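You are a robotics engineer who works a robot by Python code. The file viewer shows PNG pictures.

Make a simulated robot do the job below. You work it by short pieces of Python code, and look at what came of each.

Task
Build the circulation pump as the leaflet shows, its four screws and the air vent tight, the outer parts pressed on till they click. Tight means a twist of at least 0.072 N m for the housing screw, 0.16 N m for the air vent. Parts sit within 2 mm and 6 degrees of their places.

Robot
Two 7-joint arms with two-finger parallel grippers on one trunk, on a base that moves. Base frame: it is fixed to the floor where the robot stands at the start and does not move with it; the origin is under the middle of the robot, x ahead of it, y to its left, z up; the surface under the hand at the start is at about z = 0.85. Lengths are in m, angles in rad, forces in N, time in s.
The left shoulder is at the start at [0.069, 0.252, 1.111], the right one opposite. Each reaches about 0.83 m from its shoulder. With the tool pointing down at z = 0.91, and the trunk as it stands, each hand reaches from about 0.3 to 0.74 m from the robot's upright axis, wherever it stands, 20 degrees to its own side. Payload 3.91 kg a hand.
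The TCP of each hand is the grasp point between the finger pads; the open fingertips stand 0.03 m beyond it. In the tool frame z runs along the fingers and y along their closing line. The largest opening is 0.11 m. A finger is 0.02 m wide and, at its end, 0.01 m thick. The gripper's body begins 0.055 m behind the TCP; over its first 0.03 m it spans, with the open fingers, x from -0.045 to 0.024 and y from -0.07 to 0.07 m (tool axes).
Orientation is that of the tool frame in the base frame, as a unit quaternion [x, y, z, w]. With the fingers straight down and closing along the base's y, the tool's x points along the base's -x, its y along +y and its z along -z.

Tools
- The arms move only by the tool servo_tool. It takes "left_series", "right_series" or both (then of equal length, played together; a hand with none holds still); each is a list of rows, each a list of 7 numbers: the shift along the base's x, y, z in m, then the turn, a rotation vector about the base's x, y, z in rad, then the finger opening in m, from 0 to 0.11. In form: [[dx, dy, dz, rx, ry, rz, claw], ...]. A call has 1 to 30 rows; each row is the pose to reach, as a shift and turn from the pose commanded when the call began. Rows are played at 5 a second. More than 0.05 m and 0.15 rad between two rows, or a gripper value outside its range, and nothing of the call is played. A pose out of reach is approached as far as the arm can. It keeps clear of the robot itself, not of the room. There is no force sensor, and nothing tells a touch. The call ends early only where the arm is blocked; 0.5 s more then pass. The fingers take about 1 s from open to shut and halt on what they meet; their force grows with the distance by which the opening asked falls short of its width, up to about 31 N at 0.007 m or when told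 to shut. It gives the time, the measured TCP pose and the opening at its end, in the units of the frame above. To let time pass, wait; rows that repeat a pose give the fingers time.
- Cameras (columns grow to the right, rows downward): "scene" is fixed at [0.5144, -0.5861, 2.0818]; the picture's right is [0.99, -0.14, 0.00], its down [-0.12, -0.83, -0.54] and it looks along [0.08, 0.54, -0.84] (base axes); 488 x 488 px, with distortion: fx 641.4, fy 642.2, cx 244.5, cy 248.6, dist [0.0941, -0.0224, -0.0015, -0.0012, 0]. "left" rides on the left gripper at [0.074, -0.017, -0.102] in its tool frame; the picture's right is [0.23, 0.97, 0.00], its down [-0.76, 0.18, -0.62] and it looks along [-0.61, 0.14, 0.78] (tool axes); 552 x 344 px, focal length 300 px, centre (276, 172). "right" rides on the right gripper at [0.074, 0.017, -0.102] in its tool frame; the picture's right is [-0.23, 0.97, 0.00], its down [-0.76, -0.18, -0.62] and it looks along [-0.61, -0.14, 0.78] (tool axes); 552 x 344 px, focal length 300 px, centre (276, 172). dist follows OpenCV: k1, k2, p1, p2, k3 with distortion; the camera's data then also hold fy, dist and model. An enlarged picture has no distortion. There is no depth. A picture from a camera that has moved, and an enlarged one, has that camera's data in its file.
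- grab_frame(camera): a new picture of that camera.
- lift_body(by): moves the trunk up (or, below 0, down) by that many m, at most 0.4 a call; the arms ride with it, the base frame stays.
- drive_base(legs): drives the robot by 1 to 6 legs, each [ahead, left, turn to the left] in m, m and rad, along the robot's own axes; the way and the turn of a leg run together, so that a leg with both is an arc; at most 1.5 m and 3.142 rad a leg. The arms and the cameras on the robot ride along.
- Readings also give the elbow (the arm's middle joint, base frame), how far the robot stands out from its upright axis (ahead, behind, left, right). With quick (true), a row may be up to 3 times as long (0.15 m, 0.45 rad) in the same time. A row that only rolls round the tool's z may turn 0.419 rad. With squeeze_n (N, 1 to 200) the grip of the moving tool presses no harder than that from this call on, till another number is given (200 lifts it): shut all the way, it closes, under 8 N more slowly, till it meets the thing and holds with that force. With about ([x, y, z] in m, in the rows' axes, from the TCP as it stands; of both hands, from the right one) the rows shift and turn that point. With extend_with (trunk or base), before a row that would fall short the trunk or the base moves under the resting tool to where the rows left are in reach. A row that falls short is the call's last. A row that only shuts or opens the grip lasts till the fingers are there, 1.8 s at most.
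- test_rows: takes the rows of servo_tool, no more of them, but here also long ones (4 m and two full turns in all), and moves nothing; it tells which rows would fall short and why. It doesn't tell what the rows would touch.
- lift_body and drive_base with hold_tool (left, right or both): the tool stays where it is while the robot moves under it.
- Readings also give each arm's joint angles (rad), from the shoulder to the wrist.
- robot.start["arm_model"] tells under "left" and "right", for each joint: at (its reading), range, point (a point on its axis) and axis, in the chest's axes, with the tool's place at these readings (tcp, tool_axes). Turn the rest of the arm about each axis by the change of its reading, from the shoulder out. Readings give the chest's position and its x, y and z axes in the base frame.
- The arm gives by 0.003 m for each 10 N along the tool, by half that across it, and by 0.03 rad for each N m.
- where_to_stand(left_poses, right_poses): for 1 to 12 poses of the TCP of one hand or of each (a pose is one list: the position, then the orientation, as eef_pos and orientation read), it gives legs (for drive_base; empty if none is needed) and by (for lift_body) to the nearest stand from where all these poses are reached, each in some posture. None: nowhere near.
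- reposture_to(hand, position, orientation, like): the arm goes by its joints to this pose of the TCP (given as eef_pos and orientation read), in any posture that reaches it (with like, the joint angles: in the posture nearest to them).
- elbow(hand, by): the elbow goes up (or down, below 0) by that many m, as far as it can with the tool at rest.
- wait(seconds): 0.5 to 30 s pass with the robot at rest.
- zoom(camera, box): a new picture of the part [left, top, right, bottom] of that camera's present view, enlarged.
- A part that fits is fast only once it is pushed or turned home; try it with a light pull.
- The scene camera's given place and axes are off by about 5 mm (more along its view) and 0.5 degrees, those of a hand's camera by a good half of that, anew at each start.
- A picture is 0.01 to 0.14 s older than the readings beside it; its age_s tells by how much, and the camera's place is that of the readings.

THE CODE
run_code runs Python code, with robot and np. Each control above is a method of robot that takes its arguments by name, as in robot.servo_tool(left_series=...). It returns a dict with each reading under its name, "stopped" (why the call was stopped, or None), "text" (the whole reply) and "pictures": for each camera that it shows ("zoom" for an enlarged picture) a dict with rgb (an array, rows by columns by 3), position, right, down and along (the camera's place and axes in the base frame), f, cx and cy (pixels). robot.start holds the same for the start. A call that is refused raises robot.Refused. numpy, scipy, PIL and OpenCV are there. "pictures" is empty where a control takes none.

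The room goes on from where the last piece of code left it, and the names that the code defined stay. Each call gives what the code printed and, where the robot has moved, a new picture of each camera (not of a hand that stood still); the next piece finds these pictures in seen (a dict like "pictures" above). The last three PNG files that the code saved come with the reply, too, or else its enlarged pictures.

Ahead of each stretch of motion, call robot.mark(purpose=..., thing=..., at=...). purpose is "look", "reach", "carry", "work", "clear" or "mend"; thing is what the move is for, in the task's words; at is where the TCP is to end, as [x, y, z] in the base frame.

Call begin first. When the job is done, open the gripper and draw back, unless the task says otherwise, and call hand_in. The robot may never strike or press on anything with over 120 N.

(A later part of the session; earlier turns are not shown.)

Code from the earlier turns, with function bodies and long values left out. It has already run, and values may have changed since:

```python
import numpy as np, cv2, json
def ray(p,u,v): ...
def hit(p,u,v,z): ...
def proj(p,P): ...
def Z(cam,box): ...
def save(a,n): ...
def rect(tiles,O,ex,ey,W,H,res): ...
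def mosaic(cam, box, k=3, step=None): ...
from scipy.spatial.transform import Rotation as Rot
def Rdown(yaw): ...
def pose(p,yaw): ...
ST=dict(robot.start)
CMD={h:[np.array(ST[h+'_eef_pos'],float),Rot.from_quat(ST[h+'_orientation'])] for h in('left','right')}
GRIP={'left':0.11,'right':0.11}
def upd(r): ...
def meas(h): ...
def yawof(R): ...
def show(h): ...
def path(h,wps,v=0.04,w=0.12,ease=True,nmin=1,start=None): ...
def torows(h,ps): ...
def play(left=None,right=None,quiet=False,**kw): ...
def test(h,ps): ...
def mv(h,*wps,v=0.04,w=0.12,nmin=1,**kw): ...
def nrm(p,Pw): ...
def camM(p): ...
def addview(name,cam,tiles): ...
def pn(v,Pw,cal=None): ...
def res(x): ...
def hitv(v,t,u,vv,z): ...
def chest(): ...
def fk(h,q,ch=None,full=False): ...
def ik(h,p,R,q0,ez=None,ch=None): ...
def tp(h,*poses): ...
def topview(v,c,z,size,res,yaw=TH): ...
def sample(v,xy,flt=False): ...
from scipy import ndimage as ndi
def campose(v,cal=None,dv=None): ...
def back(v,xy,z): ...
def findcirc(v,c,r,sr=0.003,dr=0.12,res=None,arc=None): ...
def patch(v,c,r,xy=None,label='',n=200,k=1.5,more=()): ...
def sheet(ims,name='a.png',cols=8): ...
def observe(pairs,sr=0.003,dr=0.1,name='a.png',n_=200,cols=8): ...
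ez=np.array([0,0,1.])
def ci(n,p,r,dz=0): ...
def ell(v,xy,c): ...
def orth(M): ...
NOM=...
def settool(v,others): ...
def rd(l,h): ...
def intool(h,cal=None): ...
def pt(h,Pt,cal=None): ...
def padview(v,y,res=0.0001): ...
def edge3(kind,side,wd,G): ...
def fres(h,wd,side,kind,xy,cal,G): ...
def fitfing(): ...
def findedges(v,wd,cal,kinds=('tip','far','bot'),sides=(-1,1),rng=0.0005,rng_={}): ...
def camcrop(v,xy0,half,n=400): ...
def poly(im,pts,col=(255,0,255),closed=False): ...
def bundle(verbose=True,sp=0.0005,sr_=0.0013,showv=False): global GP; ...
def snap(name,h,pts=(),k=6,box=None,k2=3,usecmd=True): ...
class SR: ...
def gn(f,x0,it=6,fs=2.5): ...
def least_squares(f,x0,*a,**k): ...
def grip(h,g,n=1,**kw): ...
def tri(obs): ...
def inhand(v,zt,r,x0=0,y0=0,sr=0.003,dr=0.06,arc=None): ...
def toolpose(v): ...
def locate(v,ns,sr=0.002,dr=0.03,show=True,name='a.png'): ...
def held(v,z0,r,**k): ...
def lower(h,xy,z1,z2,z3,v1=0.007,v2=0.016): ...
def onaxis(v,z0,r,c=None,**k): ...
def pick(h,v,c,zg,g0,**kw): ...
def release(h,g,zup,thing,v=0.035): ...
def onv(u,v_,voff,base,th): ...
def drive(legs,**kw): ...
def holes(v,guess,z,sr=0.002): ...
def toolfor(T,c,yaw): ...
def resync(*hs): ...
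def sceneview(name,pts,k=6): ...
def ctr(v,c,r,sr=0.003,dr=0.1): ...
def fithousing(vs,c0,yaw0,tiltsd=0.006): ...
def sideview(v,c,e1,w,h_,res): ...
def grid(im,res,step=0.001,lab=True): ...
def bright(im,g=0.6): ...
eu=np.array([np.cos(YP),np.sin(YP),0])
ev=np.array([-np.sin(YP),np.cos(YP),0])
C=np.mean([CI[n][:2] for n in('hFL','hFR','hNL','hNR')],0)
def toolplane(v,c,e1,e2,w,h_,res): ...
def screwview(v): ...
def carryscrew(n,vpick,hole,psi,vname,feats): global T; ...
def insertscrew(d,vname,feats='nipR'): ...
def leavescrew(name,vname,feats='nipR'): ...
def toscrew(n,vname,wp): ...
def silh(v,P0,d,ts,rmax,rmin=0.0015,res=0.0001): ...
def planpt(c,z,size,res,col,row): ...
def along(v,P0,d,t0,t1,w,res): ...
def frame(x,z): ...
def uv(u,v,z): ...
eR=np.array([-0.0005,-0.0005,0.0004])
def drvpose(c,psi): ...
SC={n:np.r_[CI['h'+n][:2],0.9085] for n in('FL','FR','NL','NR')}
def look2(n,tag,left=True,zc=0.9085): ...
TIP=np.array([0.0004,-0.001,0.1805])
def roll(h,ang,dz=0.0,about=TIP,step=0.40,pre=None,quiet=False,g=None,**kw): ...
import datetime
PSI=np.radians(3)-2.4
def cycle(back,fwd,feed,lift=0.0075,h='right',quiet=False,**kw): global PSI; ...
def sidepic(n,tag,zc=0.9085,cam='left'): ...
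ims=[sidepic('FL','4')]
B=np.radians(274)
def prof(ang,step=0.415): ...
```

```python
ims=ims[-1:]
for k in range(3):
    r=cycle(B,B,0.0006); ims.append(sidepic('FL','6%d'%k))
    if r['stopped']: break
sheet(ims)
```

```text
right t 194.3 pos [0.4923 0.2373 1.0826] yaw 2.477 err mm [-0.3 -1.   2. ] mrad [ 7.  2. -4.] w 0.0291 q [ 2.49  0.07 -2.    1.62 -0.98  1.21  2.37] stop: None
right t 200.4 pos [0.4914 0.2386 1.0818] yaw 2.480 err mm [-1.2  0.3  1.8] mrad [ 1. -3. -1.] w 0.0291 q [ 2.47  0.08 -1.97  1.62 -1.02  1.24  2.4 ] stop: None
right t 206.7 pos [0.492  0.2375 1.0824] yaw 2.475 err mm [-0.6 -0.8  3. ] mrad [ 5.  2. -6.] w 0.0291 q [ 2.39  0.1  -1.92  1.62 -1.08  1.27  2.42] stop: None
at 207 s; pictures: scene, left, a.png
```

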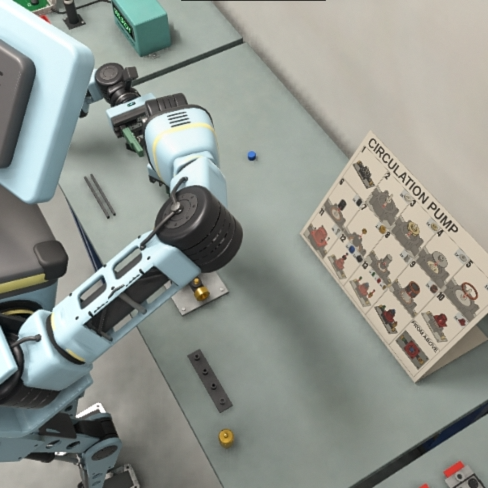

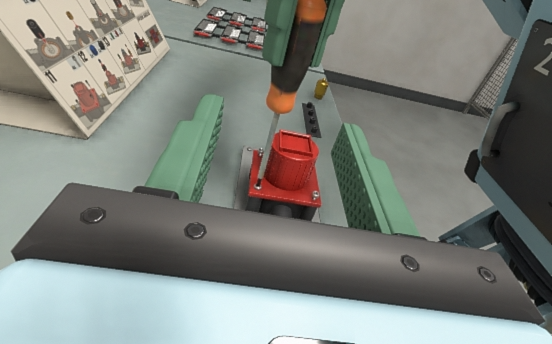

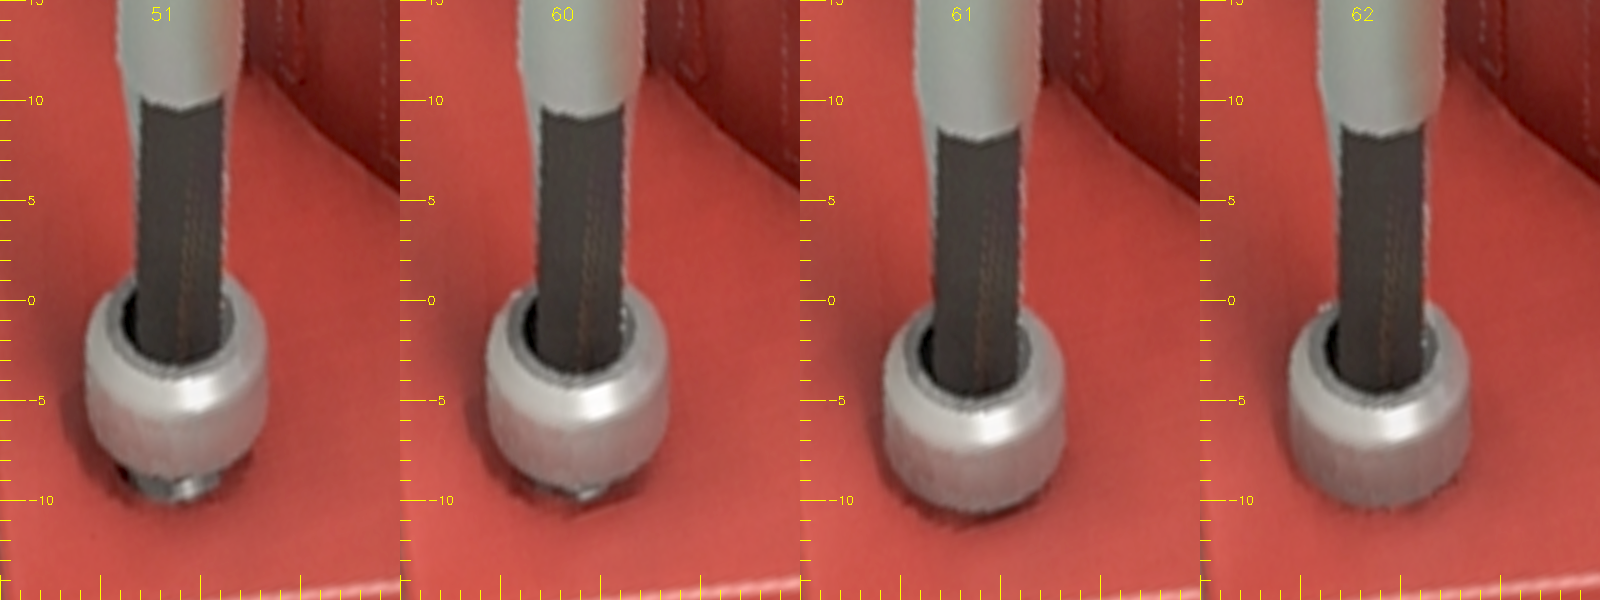

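```python
def yawlag(h='right'):
    t=robot.grab_frame(camera=h)['pictures'][h]; a,M=NOM[h]; Rc=Rot.from_matrix(camM(t)@M.T); Rm=meas(h)[1]; Rf=fk(h,ST[h+'_joint angles'])[1]
    e=[(R*CMD[h][1].inv()).as_rotvec()[2]*1000 for R in(Rc,Rm,Rf)]; pz=[t['position'][2]-Rc.apply(a)[2],meas(h)[0][2],fk(h,ST[h+'_joint angles'])[0][2]]
    print('  psi %.0f yaw lag mrad'%np.degrees(PSI),np.round(e,1),'mean %.1f'%np.mean(e),'| z above cmd %.1f'%((np.mean(pz)-CMD[h][0][2])*1000),'w',ST[h+'_width']); return np.mean(e)
def tippic(tag):
    p,R=CMD['right']; v='Rt'+tag; snap(v,'right',pts=[p+R.apply(TIP)],k=6)
    im=grid(bright(toolplane(v,[0,0,0.177],[0,-1,0],[1,0,0],0.02,0.03,0.00005),0.7),0.00005)[:600,:400].copy(); cv2.putText(im,tag,(150,20),0,0.6,(255,255,0),1); return im
yawlag(); ims=[ims[-1]]; im2=[tippic('62')]
cycle(B,np.radians(184),0.0004); L=yawlag(); ims.append(sidepic('FL','70')); im2.append(tippic('70'))
for k in range(2):
    if L>3 or ST['stopped']: break
    cycle(0,np.radians(45),0.0001); L=yawlag(); ims.append(sidepic('FL','7%d'%(k+1))); im2.append(tippic('7%d'%(k+1)))
sheet(ims+im2,cols=len(ims))
```

```text
psi -240 yaw lag mrad [-5.8 -5.6 -4.3] mean -5.2 | z above cmd 3.2 w 0.0291
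right t 212.4 pos [0.4936 0.2373 1.0816] yaw -2.238 err mm [-0.5 -0.6  2.6] mrad [-2. -1. -6.] w 0.0291 q [ 2.24  0.13 -1.73  1.62 -1.26  1.45  0.92] stop: None
  psi -150 yaw lag mrad [-6.6 -6.1 -5. ] mean -5.9 | z above cmd 2.7 w 0.0291
right t 213.5 pos [0.4911 0.2366 1.0823] yaw -3.017 err mm [-2.2 -1.2  3.4] mrad [ 6. -2. -1.] w 0.0291 q [ 2.31  0.12 -1.81  1.62 -1.18  1.38  1.68] stop: None
  psi -195 yaw lag mrad [-2.4 -0.7 -1.6] mean -1.6 | z above cmd 2.5 w 0.0291
right t 214.4 pos [0.491  0.2391 1.0821] yaw 2.492 err mm [-1.6  0.8  3.3] mrad [-1. -2. 11.] w 0.0291 q [ 2.39  0.1  -1.9   1.62 -1.1   1.3   2.42] stop: None
  psi -240 yaw lag mrad [ 9.5 11.5 12.4] mean 11.1 | z above cmd 2.2 w 0.0291
at 214 s; pictures: scene, left, a.png
```

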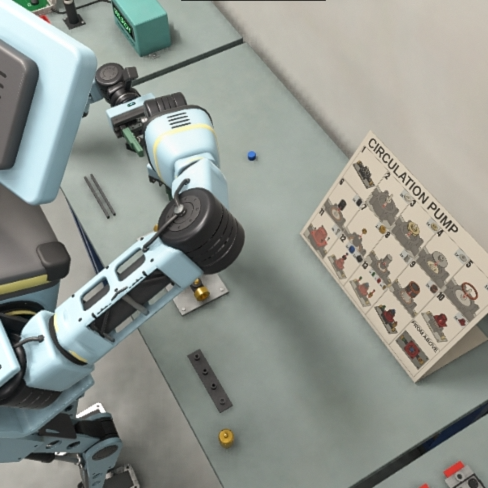

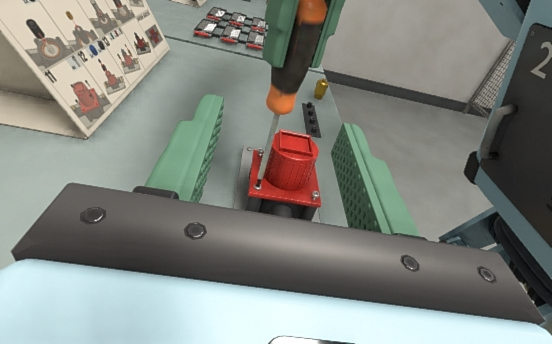

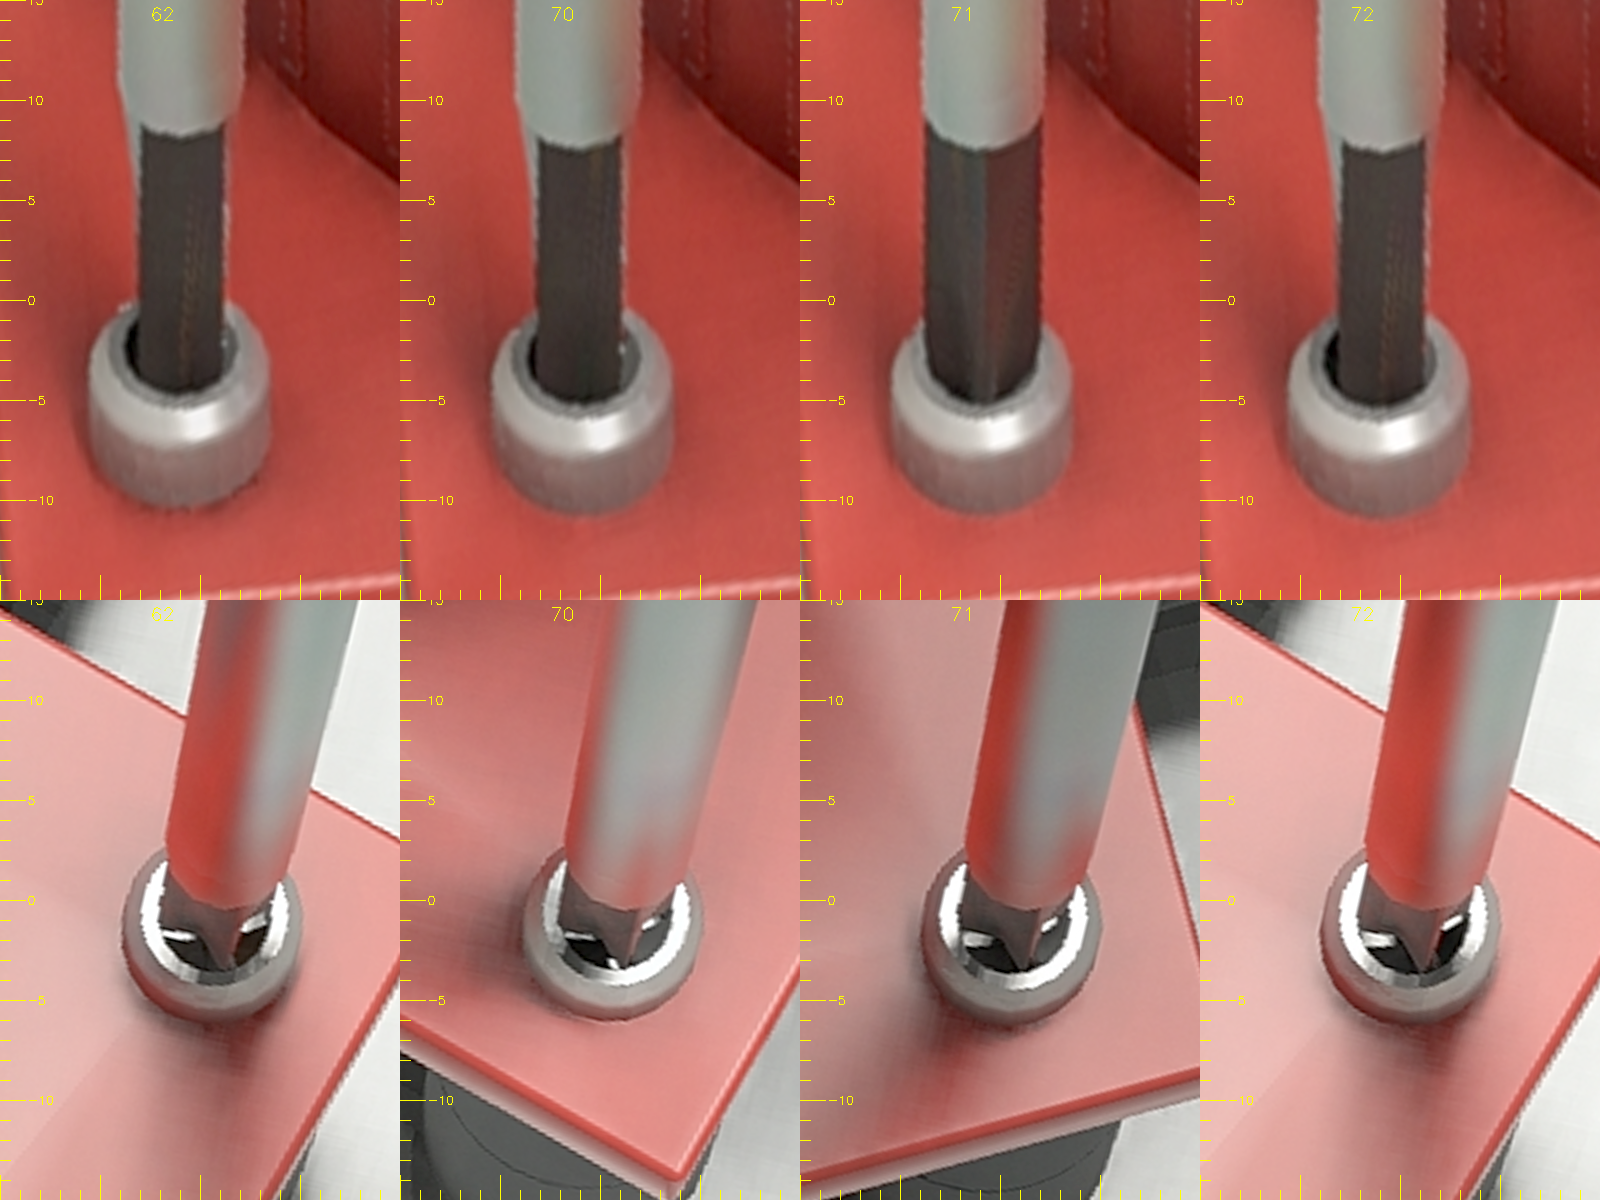

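```python
upd(robot.wait(seconds=0.5)); yawlag(); show('right')
sheet([sidepic('FL','73'),tippic('73')])
```

```text
psi -240 yaw lag mrad [4.9 7.  6.4] mean 6.1 | z above cmd 2.6 w 0.0291
right t 214.9 pos [0.4911 0.239  1.0821] yaw 2.488 err mm [-1.5  0.7  3.3] mrad [ 2. -1.  7.] w 0.0291 q [ 2.39  0.1  -1.9   1.62 -1.1   1.3   2.42] stop: None
at 215 s; pictures: scene, left, a.png
```

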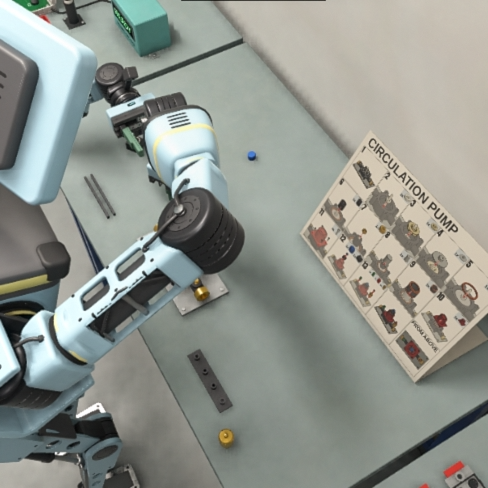

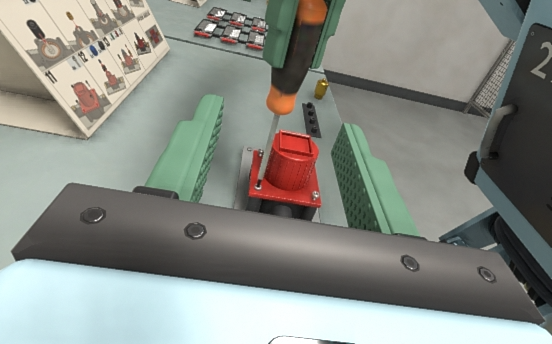

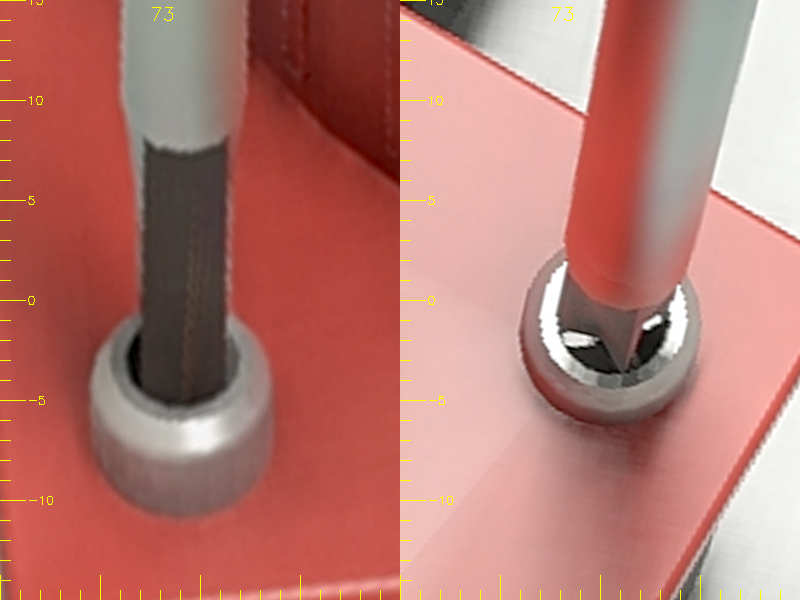

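```python
def edgeang(v,zt=0.183):
    """direction of the flange edges in the tool's plane (mod 90 deg), from a sharp tile"""
    res=0.0001; im=toolplane(v,[0,0,zt],[0,-1,0],[1,0,0],0.09,0.07,res).astype(np.float32)
    valid=ndi.minimum_filter(im.sum(-1)>0,15); red=(im[...,0]-im[...,1])/(im.sum(-1)+1)
    gx=ndi.gaussian_filter(red,1.5,order=(0,1)); gy=ndi.gaussian_filter(red,1.5,order=(1,0)); m=np.hypot(gx,gy)*valid
    yy,xx=np.mgrid[:im.shape[0],:im.shape[1]]; m[(np.abs(xx-470+0.22*(yy-350))<70)&(yy<420)]=0
    k=m>0.35*m.max(); X,Y,Wt=xx[k],yy[k],m[k]; best=[]
    def sc(a):
        s=X*np.cos(a)+Y*np.sin(a); s=(s-s.min())*2; i=s.astype(int); f=s-i; h=np.bincount(i,Wt*(1-f),i.max()+2)+np.bincount(i+1,Wt*f,i.max()+2); return ndi.gaussian_filter1d(h,2).max()
    A=np.radians(np.arange(0,180,0.5)); a=A[np.argmax([sc(a) for a in A])]; A=a+np.arange(-0.012,0.012,0.0002); S=np.array([sc(a) for a in A]); 
    c=np.polyfit(A-a,S,2,w=(S>0.93*S.max())*1.0); return a-c[1]/2/c[0],im.astype(np.uint8)
o=[]
for v,ps_ in(('Rt62',-240),('Rt70',-150),('Rt71',-195),('Rt72',-240),('Rt73',-240),('Rs1',3),('Rs2',3),('Rs3',-134.51)):
    a,im=edgeang(v); o.append(cv2.resize(im,(450,350))); print(v,round(a,4),'rel mrad %.1f'%(((a-np.radians(ps_)+np.pi/4)%(np.pi/2)-np.pi/4)*1000),'%.1f'%(((a+np.radians(ps_)+np.pi/4)%(np.pi/2)-np.pi/4)*1000))
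sheet(o,cols=4)
```

```text
Rt62 0.5182 rel mrad -5.4 -529.0
Rt70 0.531 rel mrad 7.4 -516.2
Rt71 1.3092 rel mrad 0.2 -523.4
Rt72 0.5403 rel mrad 16.7 -506.9
Rt73 0.5256 rel mrad 2.0 -521.6
Rs1 1.6244 rel mrad 1.2 105.9
Rs2 1.6235 rel mrad 0.3 105.0
Rs3 0.7926 rel mrad -1.3 15.8
at 215 s; pictures: a.png
```

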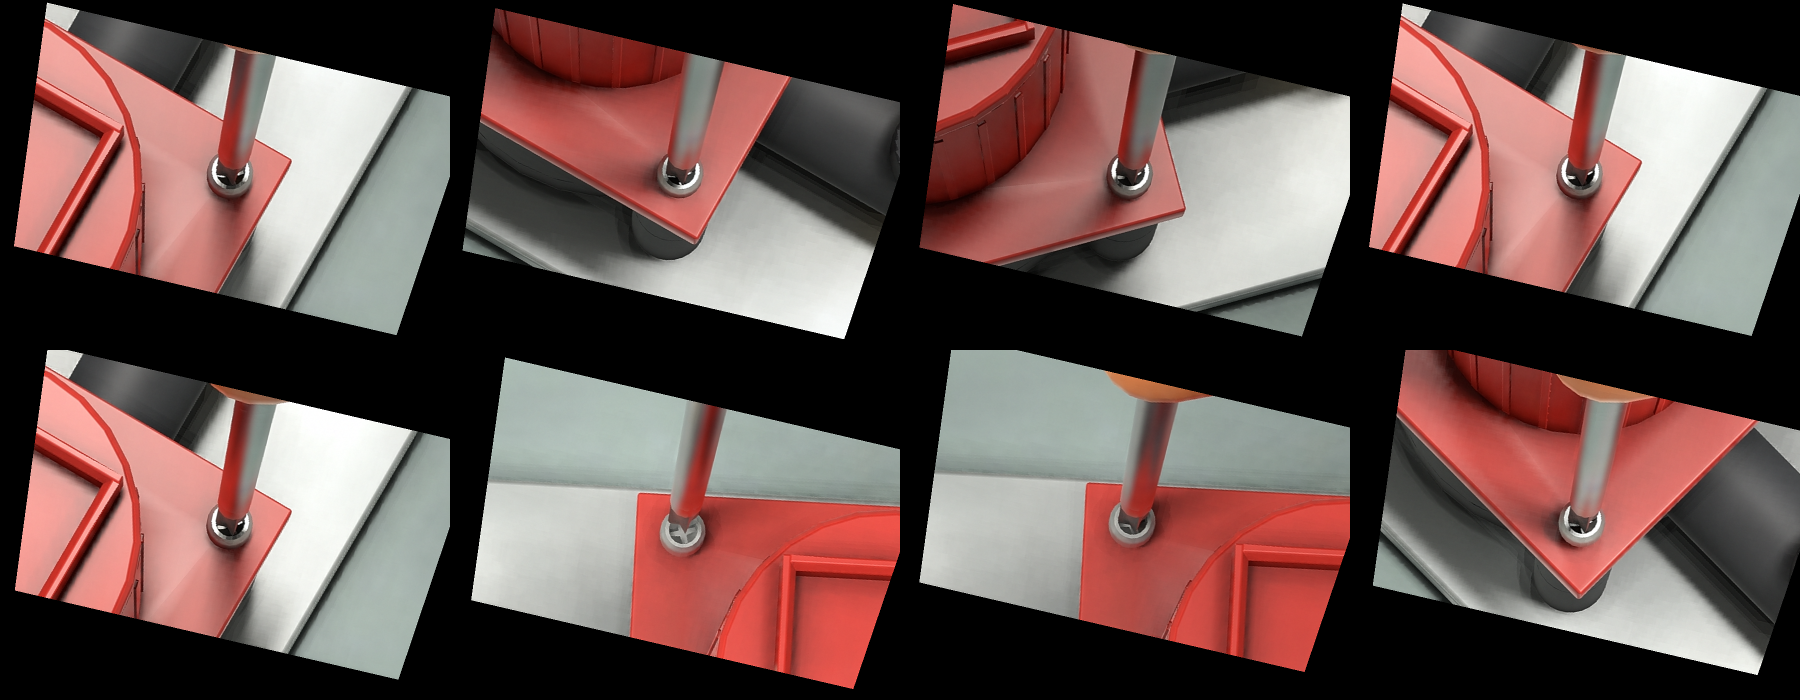

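```python
def slowturn(ang,feed=0.0,n=4,hold=2,h='right',**kw):
    global PSI
    p,R=CMD[h]; a=R.apply(TIP); g=GRIP[h]; f=list(np.arange(1,n+1)/n)+[1]*hold
    r=upd(robot.servo_tool(**{h+'_series':[[0,0,float(-feed*s),0,0,float(-ang*s),g] for s in f]},about=list(map(float,a)),**kw))
    Rz=Rot.from_euler('z',-ang); CMD[h]=[p+a-Rz.apply(a)-[0,0,feed],Rz*R]; PSI-=ang
    if r['stopped']: print('STOPPED',r['text'])
def imglag(v):
    a,im=edgeang(v); x=((a-PSI+np.pi/4)%(np.pi/2)-np.pi/4)*1000; print('  picture lag mrad %.1f'%x); return x
slowturn(np.radians(25)); yawlag(); i2=tippic('74'); imglag('Rt74'); show('right')
sheet([sidepic('FL','74'),i2])
```

```text
psi -265 yaw lag mrad [19.4 22.  22.8] mean 21.4 | z above cmd 2.2 w 0.0291
  picture lag mrad 21.3
right t 216.2 pos [0.4909 0.2395 1.0821] yaw 2.067 err mm [-1.6  0.7  3.3] mrad [ 3. -2. 22.] w 0.0291 q [ 2.43  0.08 -1.95  1.62 -1.05  1.26  2.82] stop: None
at 216 s; pictures: scene, right, a.png
```

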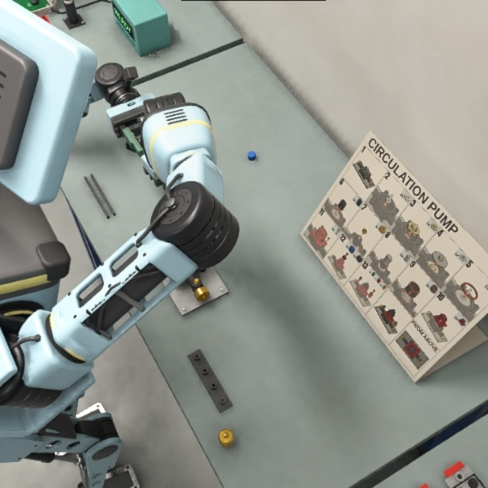

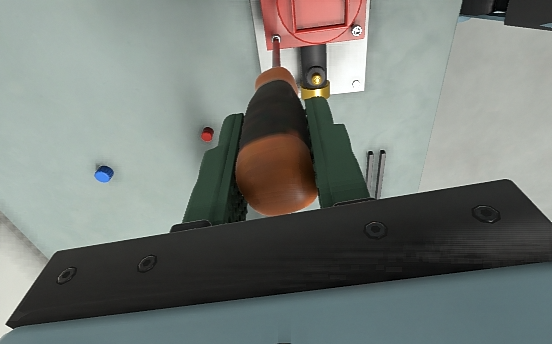

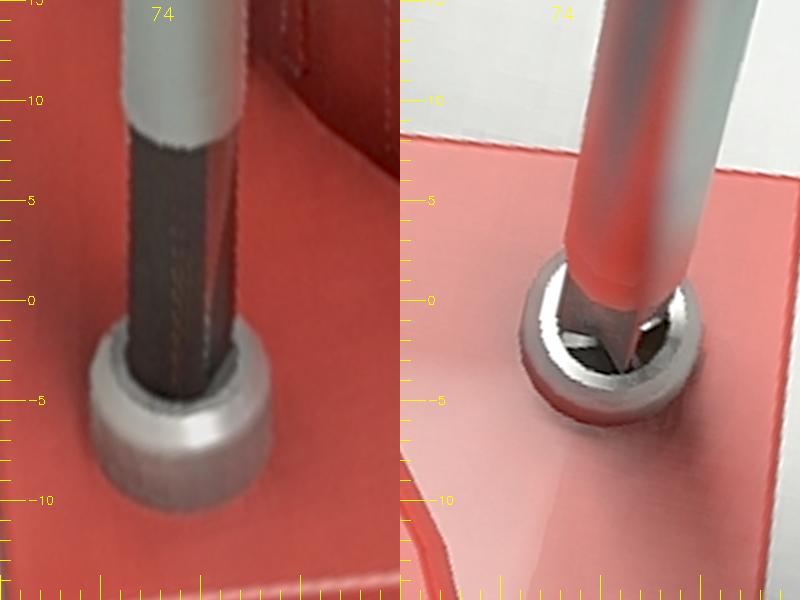

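```python
upd(robot.wait(seconds=0.5)); yawlag(); i2=tippic('75'); imglag('Rt75')
p,R=CMD['right']; a=R.apply(TIP)
robot.mark(purpose='clear',thing='housing screw far left',at=list(p+[0,0,0.012]))
r=upd(robot.servo_tool(right_series=[[0,0,0.001,0,0,0.03,0],[0,0,0.007,0,0,0.04,0],[0,0,0.014,0,0,0.04,0],[0,0,0.014,0,0,0.04,0]],about=list(map(float,a))))
Rz=Rot.from_euler('z',0.04); CMD['right']=[p+a-Rz.apply(a)+[0,0,0.014],Rz*R]; PSI+=0.04
yawlag(); i3=tippic('76'); imglag('Rt76')
sheet([i2,i3,sidepic('FL','76')])
```

```text
psi -265 yaw lag mrad [17.5 20.3 19.8] mean 19.2 | z above cmd 2.1 w 0.0291
  picture lag mrad 20.0
  psi -263 yaw lag mrad [-1.6  2.6 -0.4] mean 0.2 | z above cmd 0.3 w 0.0291
  picture lag mrad -1.9
at 218 s; pictures: scene, right, left, a.png
```

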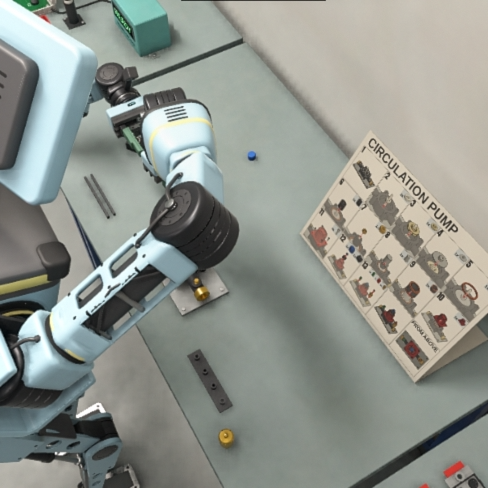

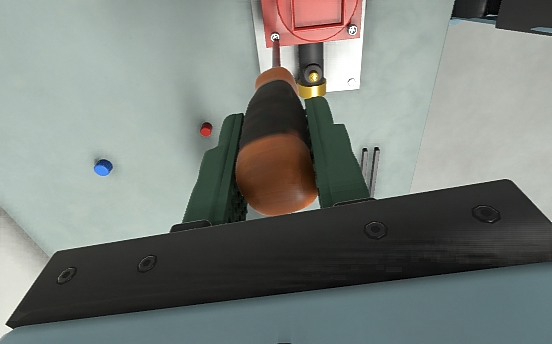

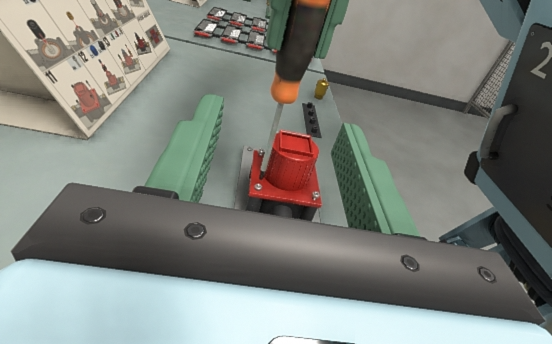

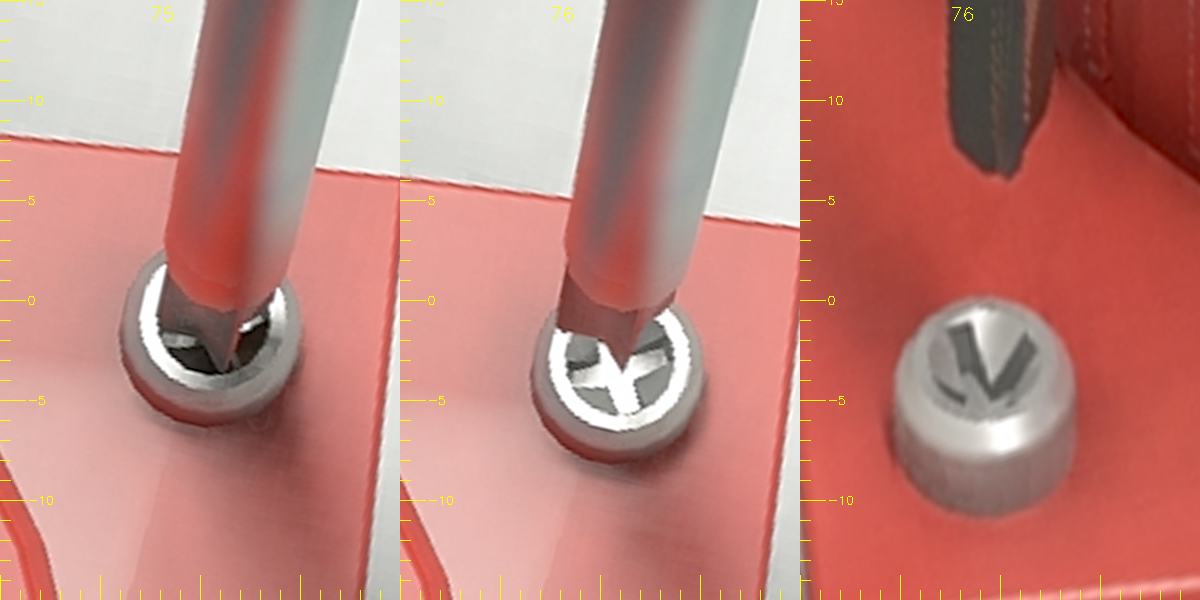

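```python
def goscrew(n,psi,via,zt=0.9135):
    """take the tip by way of 'via' to above screw n while rolling to psi"""
    global PSI
    p,R=CMD['right']; a=R.apply(TIP); t0=p+a; t1=np.r_[SC[n][:2],zt]-eR; K=np.array([t0]+[np.array(v,float) for v in via]+[t1])
    d=np.r_[0,np.cumsum(np.linalg.norm(np.diff(K,axis=0),axis=1))]; ang=psi-PSI
    N=max(len(prof(ang))+2,int(np.ceil(d[-1]/0.02))+2); w=np.ones(N); w[0]=.6; w[-2:]=.6,.3; s=np.cumsum(w)/w.sum()
    fr=np.ones(N); m=len(prof(ang)); fr[:m]=prof(ang)
    rows=[[float(np.interp(x*d[-1],d,K[:,i])-t0[i]) for i in range(3)]+[0,0,float(ang*f),0.0] for x,f in zip(s,fr)]; rows.append(rows[-1])
    robot.mark(purpose='work',thing='housing screw '+{'NR':'near right','NL':'near left','FR':'far right'}[n],at=list(t1-[0,0,0.1805]))
    r=upd(robot.servo_tool(right_series=rows,about=list(map(float,a))))
    Rz=Rot.from_euler('z',ang); CMD['right']=[t1-Rz.apply(a),Rz*R]; PSI=psi; show('right')
t0=CMD['right'][0]+CMD['right'][1].apply(TIP); print(t0,eR)
o=lambda n,r,z: np.r_[C+(SC[n][:2]-C)*(1+r/0.0495),z]
goscrew('NR',np.radians(8),[o('FL',0.002,0.966),o('NR',0.0,0.968)])
save(look2('NR','10'),'a.png')
```

```text
[0.49352911 0.23885197 0.9123    ] [-0.0005 -0.0005  0.0004]
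Traceback (most recent call last):
  File "code105", line 15, in <module>
    goscrew('NR',np.radians(8),[o('FL',0.002,0.966),o('NR',0.0,0.968)])
    ~~~~~~~^^^^^^^^^^^^^^^^^^^^^^^^^^^^^^^^^^^^^^^^^^^^^^^^^^^^^^^^^^^^
  File "code105", line 11, in goscrew
    r=upd(robot.servo_tool(right_series=rows,about=list(map(float,a))))
          ~~~~~~~~~~~~~~~~^^^^^^^^^^^^^^^^^^^^^^^^^^^^^^^^^^^^^^^^^^^^
Refused: row 1 steps farther than a row can; nothing moved
at 218 s; pictures: scene
```

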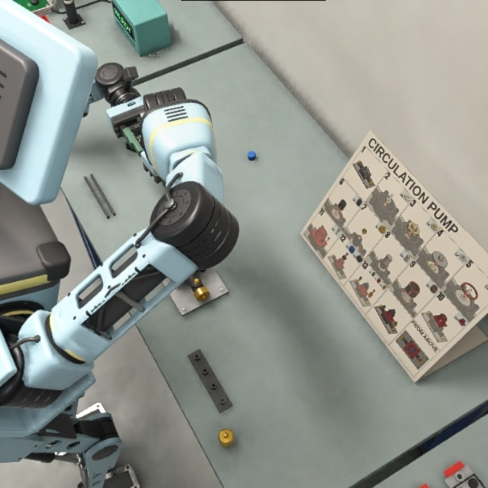

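```python
def goscrew(n,psi,via,zt=0.9135):
    global PSI
    p,R=CMD['right']; a=R.apply(TIP); t0=p+a; t1=np.r_[SC[n][:2],zt]-eR; K=np.array([t0]+[np.array(v,float) for v in via]+[t1])
    d=np.r_[0,np.cumsum(np.linalg.norm(np.diff(K,axis=0),axis=1))]; ang=psi-PSI
    N=max(len(prof(ang))+2,int(np.ceil(d[-1]/0.016))+2); w=np.ones(N); w[0]=.6; w[-2:]=.6,.3; s=np.cumsum(w)/w.sum()
    w=np.ones(N-2); w[0]=w[-1]=.6; fr=np.r_[np.cumsum(w)/w.sum(),1,1]
    rows=[[float(np.interp(x*d[-1],d,K[:,i])-t0[i]) for i in range(3)]+[0,0,float(ang*f),0.0] for x,f in zip(s,fr)]; rows.append(rows[-1])
    robot.mark(purpose='work',thing='housing screw '+{'NR':'near right','NL':'near left','FR':'far right'}[n],at=list(t1+[0,0,0.1805]))
    r=upd(robot.servo_tool(right_series=rows,about=list(map(float,a)),quick=True))
    Rz=Rot.from_euler('z',ang); CMD['right']=[t1-Rz.apply(a),Rz*R]; PSI=psi; show('right')
goscrew('NR',np.radians(8),[o('FL',0.002,0.97),o('NR',0.002,0.972)])
save(look2('NR','10'),'a.png')
```

```text
right t 221.4 pos [0.4538 0.1481 1.0949] yaw 0.524 err mm [-1.4 -0.9  1.3] mrad [ 1.  2. -2.] w 0.0291 q [ 2.03  0.36 -1.39  2.01 -1.39  1.73 -1.6 ] stop: None
at 221 s; pictures: scene, right, a.png
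```

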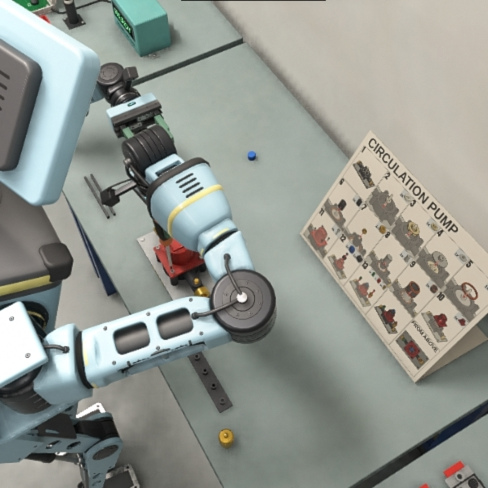

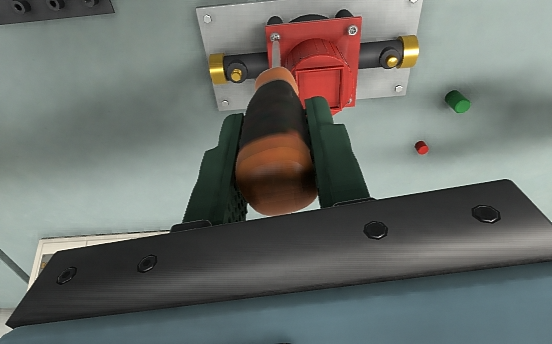

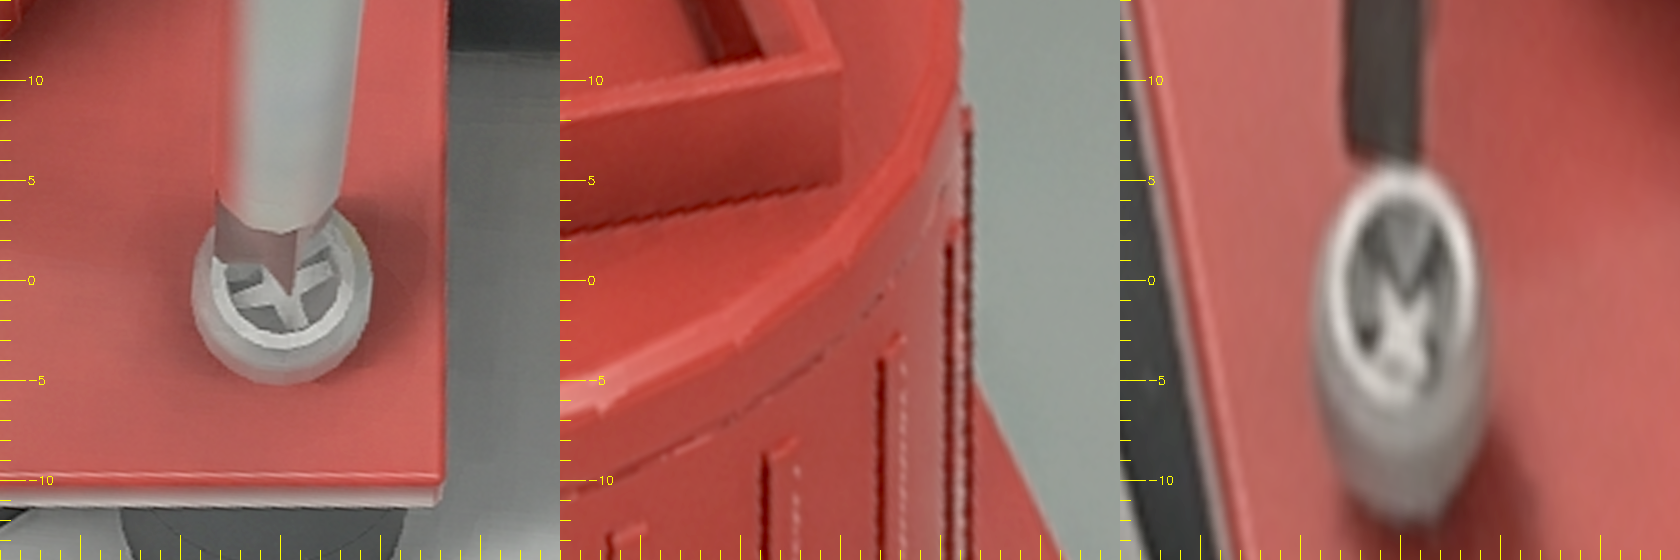

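```python
def engage(d,z=1.0833):
    p=CMD['right'][0]+d; R=CMD['right'][1]; z0=p[2]
    play(right=[(np.r_[p[:2],zz],R,0) for zz in(z0-0.002,1.089,1.0865,z,z)])
engage(0.0008*eu-0.0005*ev)
i0=[sidepic('NR','11',cam='scene'),tippic('11')]; yawlag(); sheet(i0)
```

```text
right t 222.5 pos [0.4548 0.1475 1.0847] yaw 0.524 err mm [-1.3 -1.3  1.4] mrad [ 1.  2. -2.] w 0.0291 q [ 2.01  0.36 -1.4   2.02 -1.41  1.72 -1.6 ] stop: None
  psi 8 yaw lag mrad [-2.7 -2.3 -1.2] mean -2.1 | z above cmd 1.2 w 0.0291
at 223 s; pictures: scene, right, left, a.png
```

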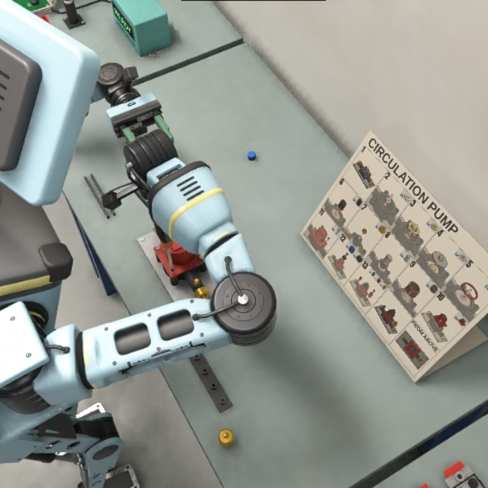

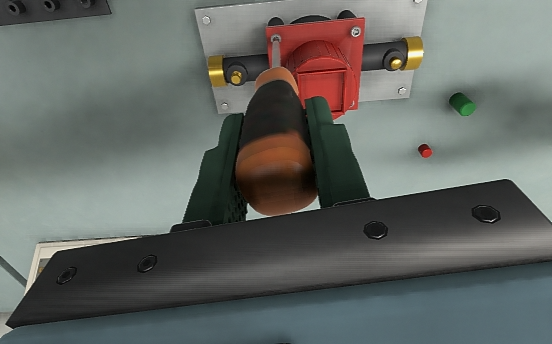

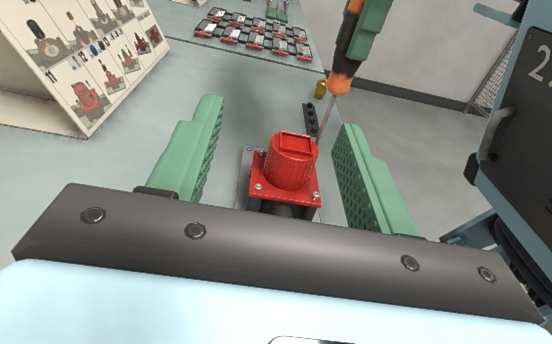

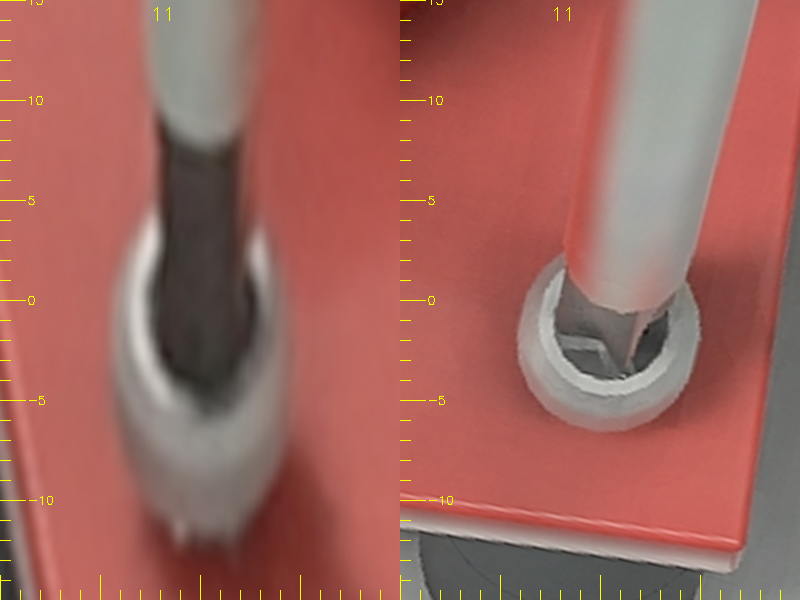

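```python
ims=[i0[0]]; im2=[i0[1]]
TOT=PSI-np.radians(-235); cycle(0,TOT,0.0009); yawlag(); ims.append(sidepic('NR','12',cam='scene')); im2.append(tippic('12'))
for k in range(2):
    r=cycle(B,B,0.0006,quiet=True); TOT+=np.radians(270); L=yawlag(); ims.append(sidepic('NR','13%d'%k,cam='scene')); im2.append(tippic('13%d'%k))
    if r['stopped'] or L>8: break
sheet(ims+im2,cols=len(ims))
```

```text
right t 225.2 pos [0.4545 0.1468 1.0858] yaw 2.564 err mm [-0.9 -0.3  3.4] mrad [ 3. 10. -4.] w 0.0291 q [ 2.26  0.37 -1.68  2.02 -1.27  1.45  2.58] stop: None
  psi -235 yaw lag mrad [-4.7 -4.4 -7.9] mean -5.7 | z above cmd 2.4 w 0.0291
  psi -235 yaw lag mrad [-3.6 -0.5 -2.7] mean -2.3 | z above cmd 2.8 w 0.0291
  psi -235 yaw lag mrad [2.9 1.4 3.9] mean 2.7 | z above cmd 2.6 w 0.0291
at 238 s; pictures: scene, right, left, a.png
```

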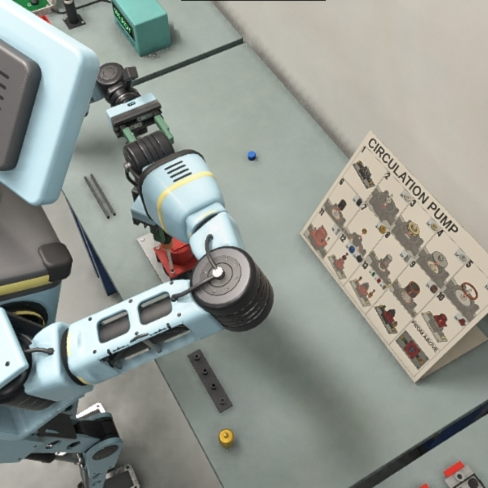

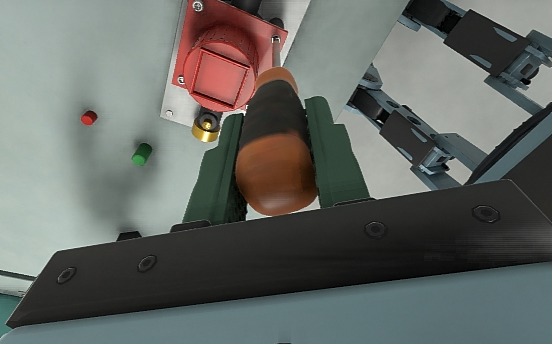

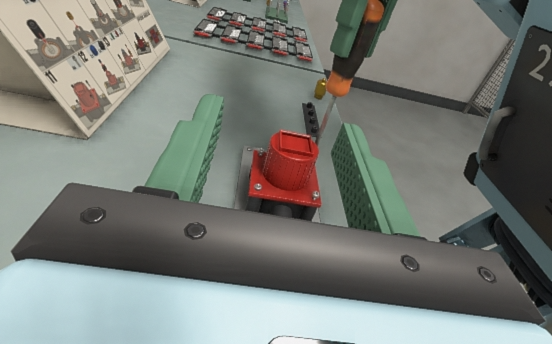

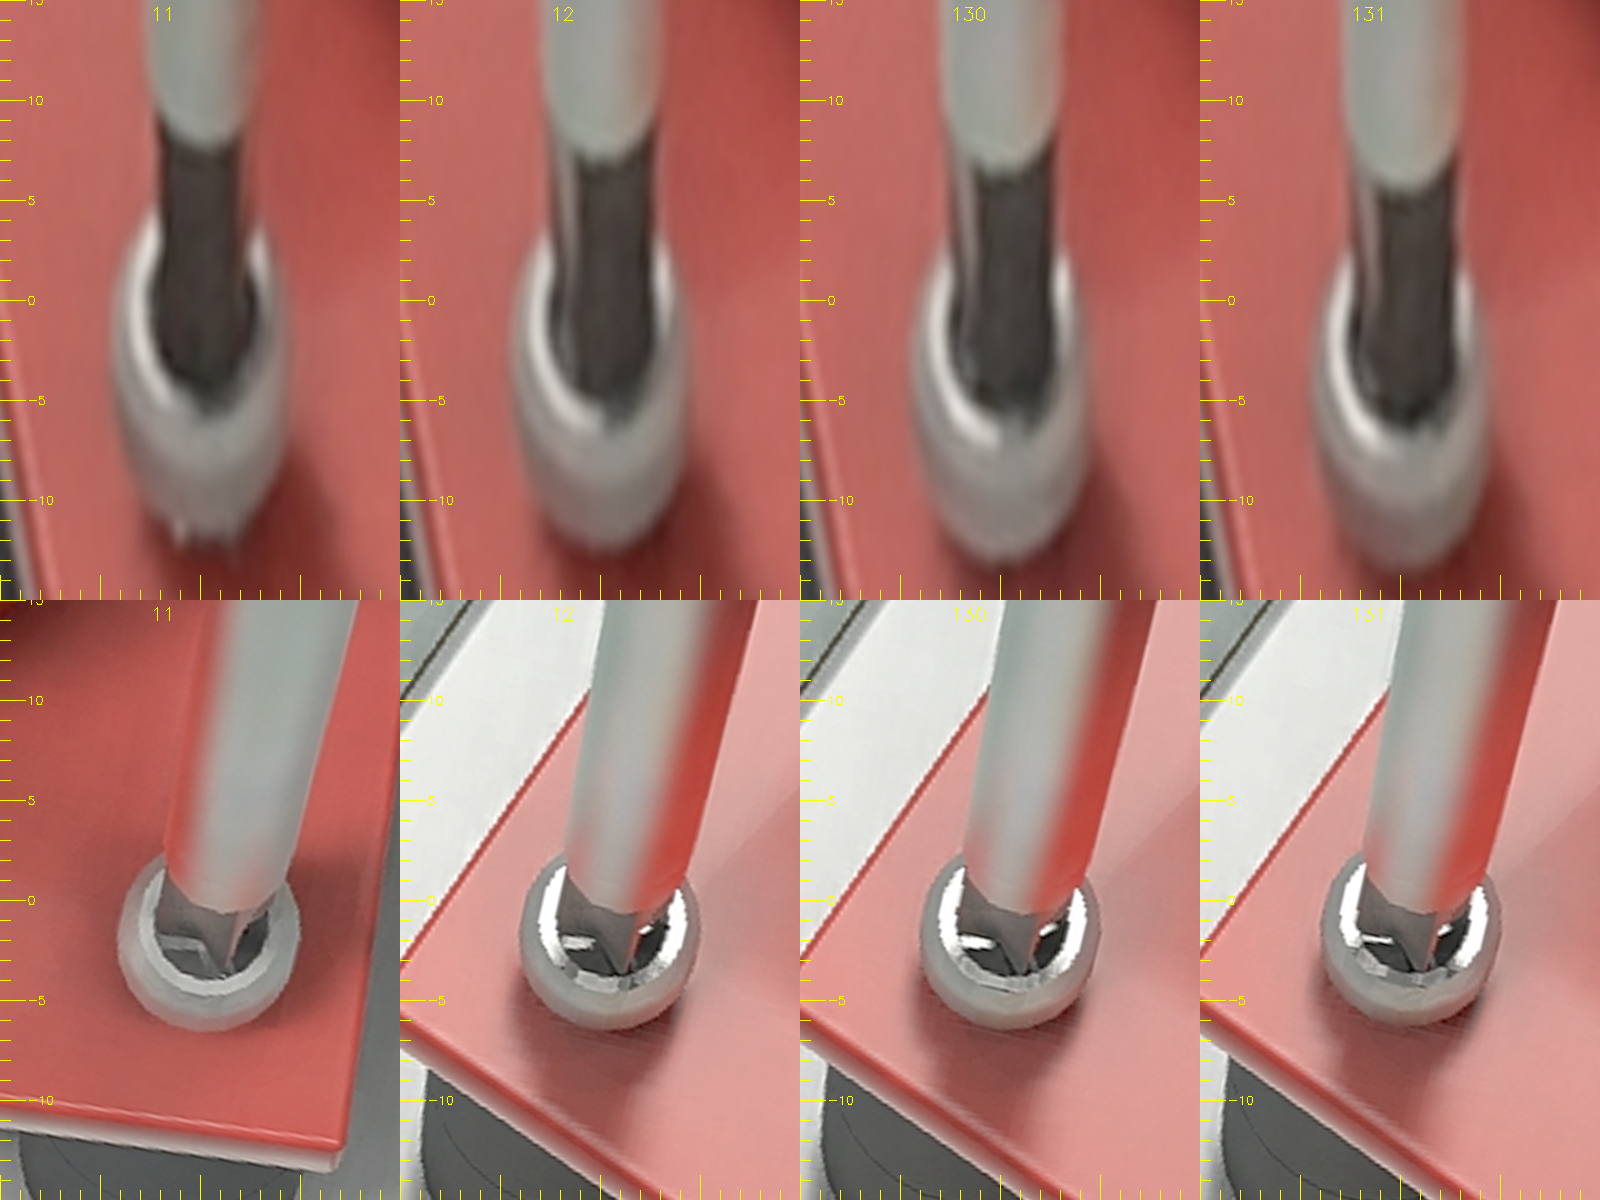

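```python
ims=[]; im2=[]
for k in range(3):
    r=cycle(B,B,0.0006,quiet=True); TOT+=np.radians(270); L=yawlag()
    if r['stopped'] or L>8: break
ims.append(sidepic('NR','14',cam='scene')); im2.append(tippic('14')); imglag('Rt14'); print('total',np.degrees(TOT))
def ringz(v,n,z0):
    f=findcirc(v,np.r_[SC[n][:2],z0],0.0036,0.0015,0.05); o=campose(v)[0]; d=f['c']-o; s=((SC[n][:2]-o[:2])@d[:2])/(d[:2]@d[:2]); q=o+s*d
    print('  head top z %.4f share %.2f r %.2f'%(q[2],f['share'],f['r']*1000)); return q[2]
for v,z in(('Ls11',.9085),('Ls12',.908),('Ls130',.9075),('Ls131',.907),('Ls14',.905),('Ss10',.9085)): ringz(v,'NR',z)
for v,z in(('Ls1',.9085),('Ls76',.905)): ringz(v,'FL',z)
sheet(ims+im2)
```

```text
psi -235 yaw lag mrad [-4.5 -2.4 -1.5] mean -2.8 | z above cmd 2.7 w 0.0291
  psi -235 yaw lag mrad [-4.1 -2.4 -1.2] mean -2.6 | z above cmd 2.7 w 0.0291
  psi -235 yaw lag mrad [-2.5 -2.4 -2.5] mean -2.5 | z above cmd 2.6 w 0.0291
  picture lag mrad -213.4
total 1593.0
  head top z 0.9082 share 0.54 r 3.18
  head top z 0.9081 share 0.49 r 3.16
  head top z 0.9076 share 0.52 r 3.20
  head top z 0.9070 share 0.54 r 3.18
  head top z 0.9066 share 0.53 r 3.57
  head top z 0.9083 share 0.91 r 3.71
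  head top z 0.9096 share 0.53 r 3.34
  head top z 0.9056 share 0.78 r 3.65
at 256 s; pictures: scene, left, a.png
```

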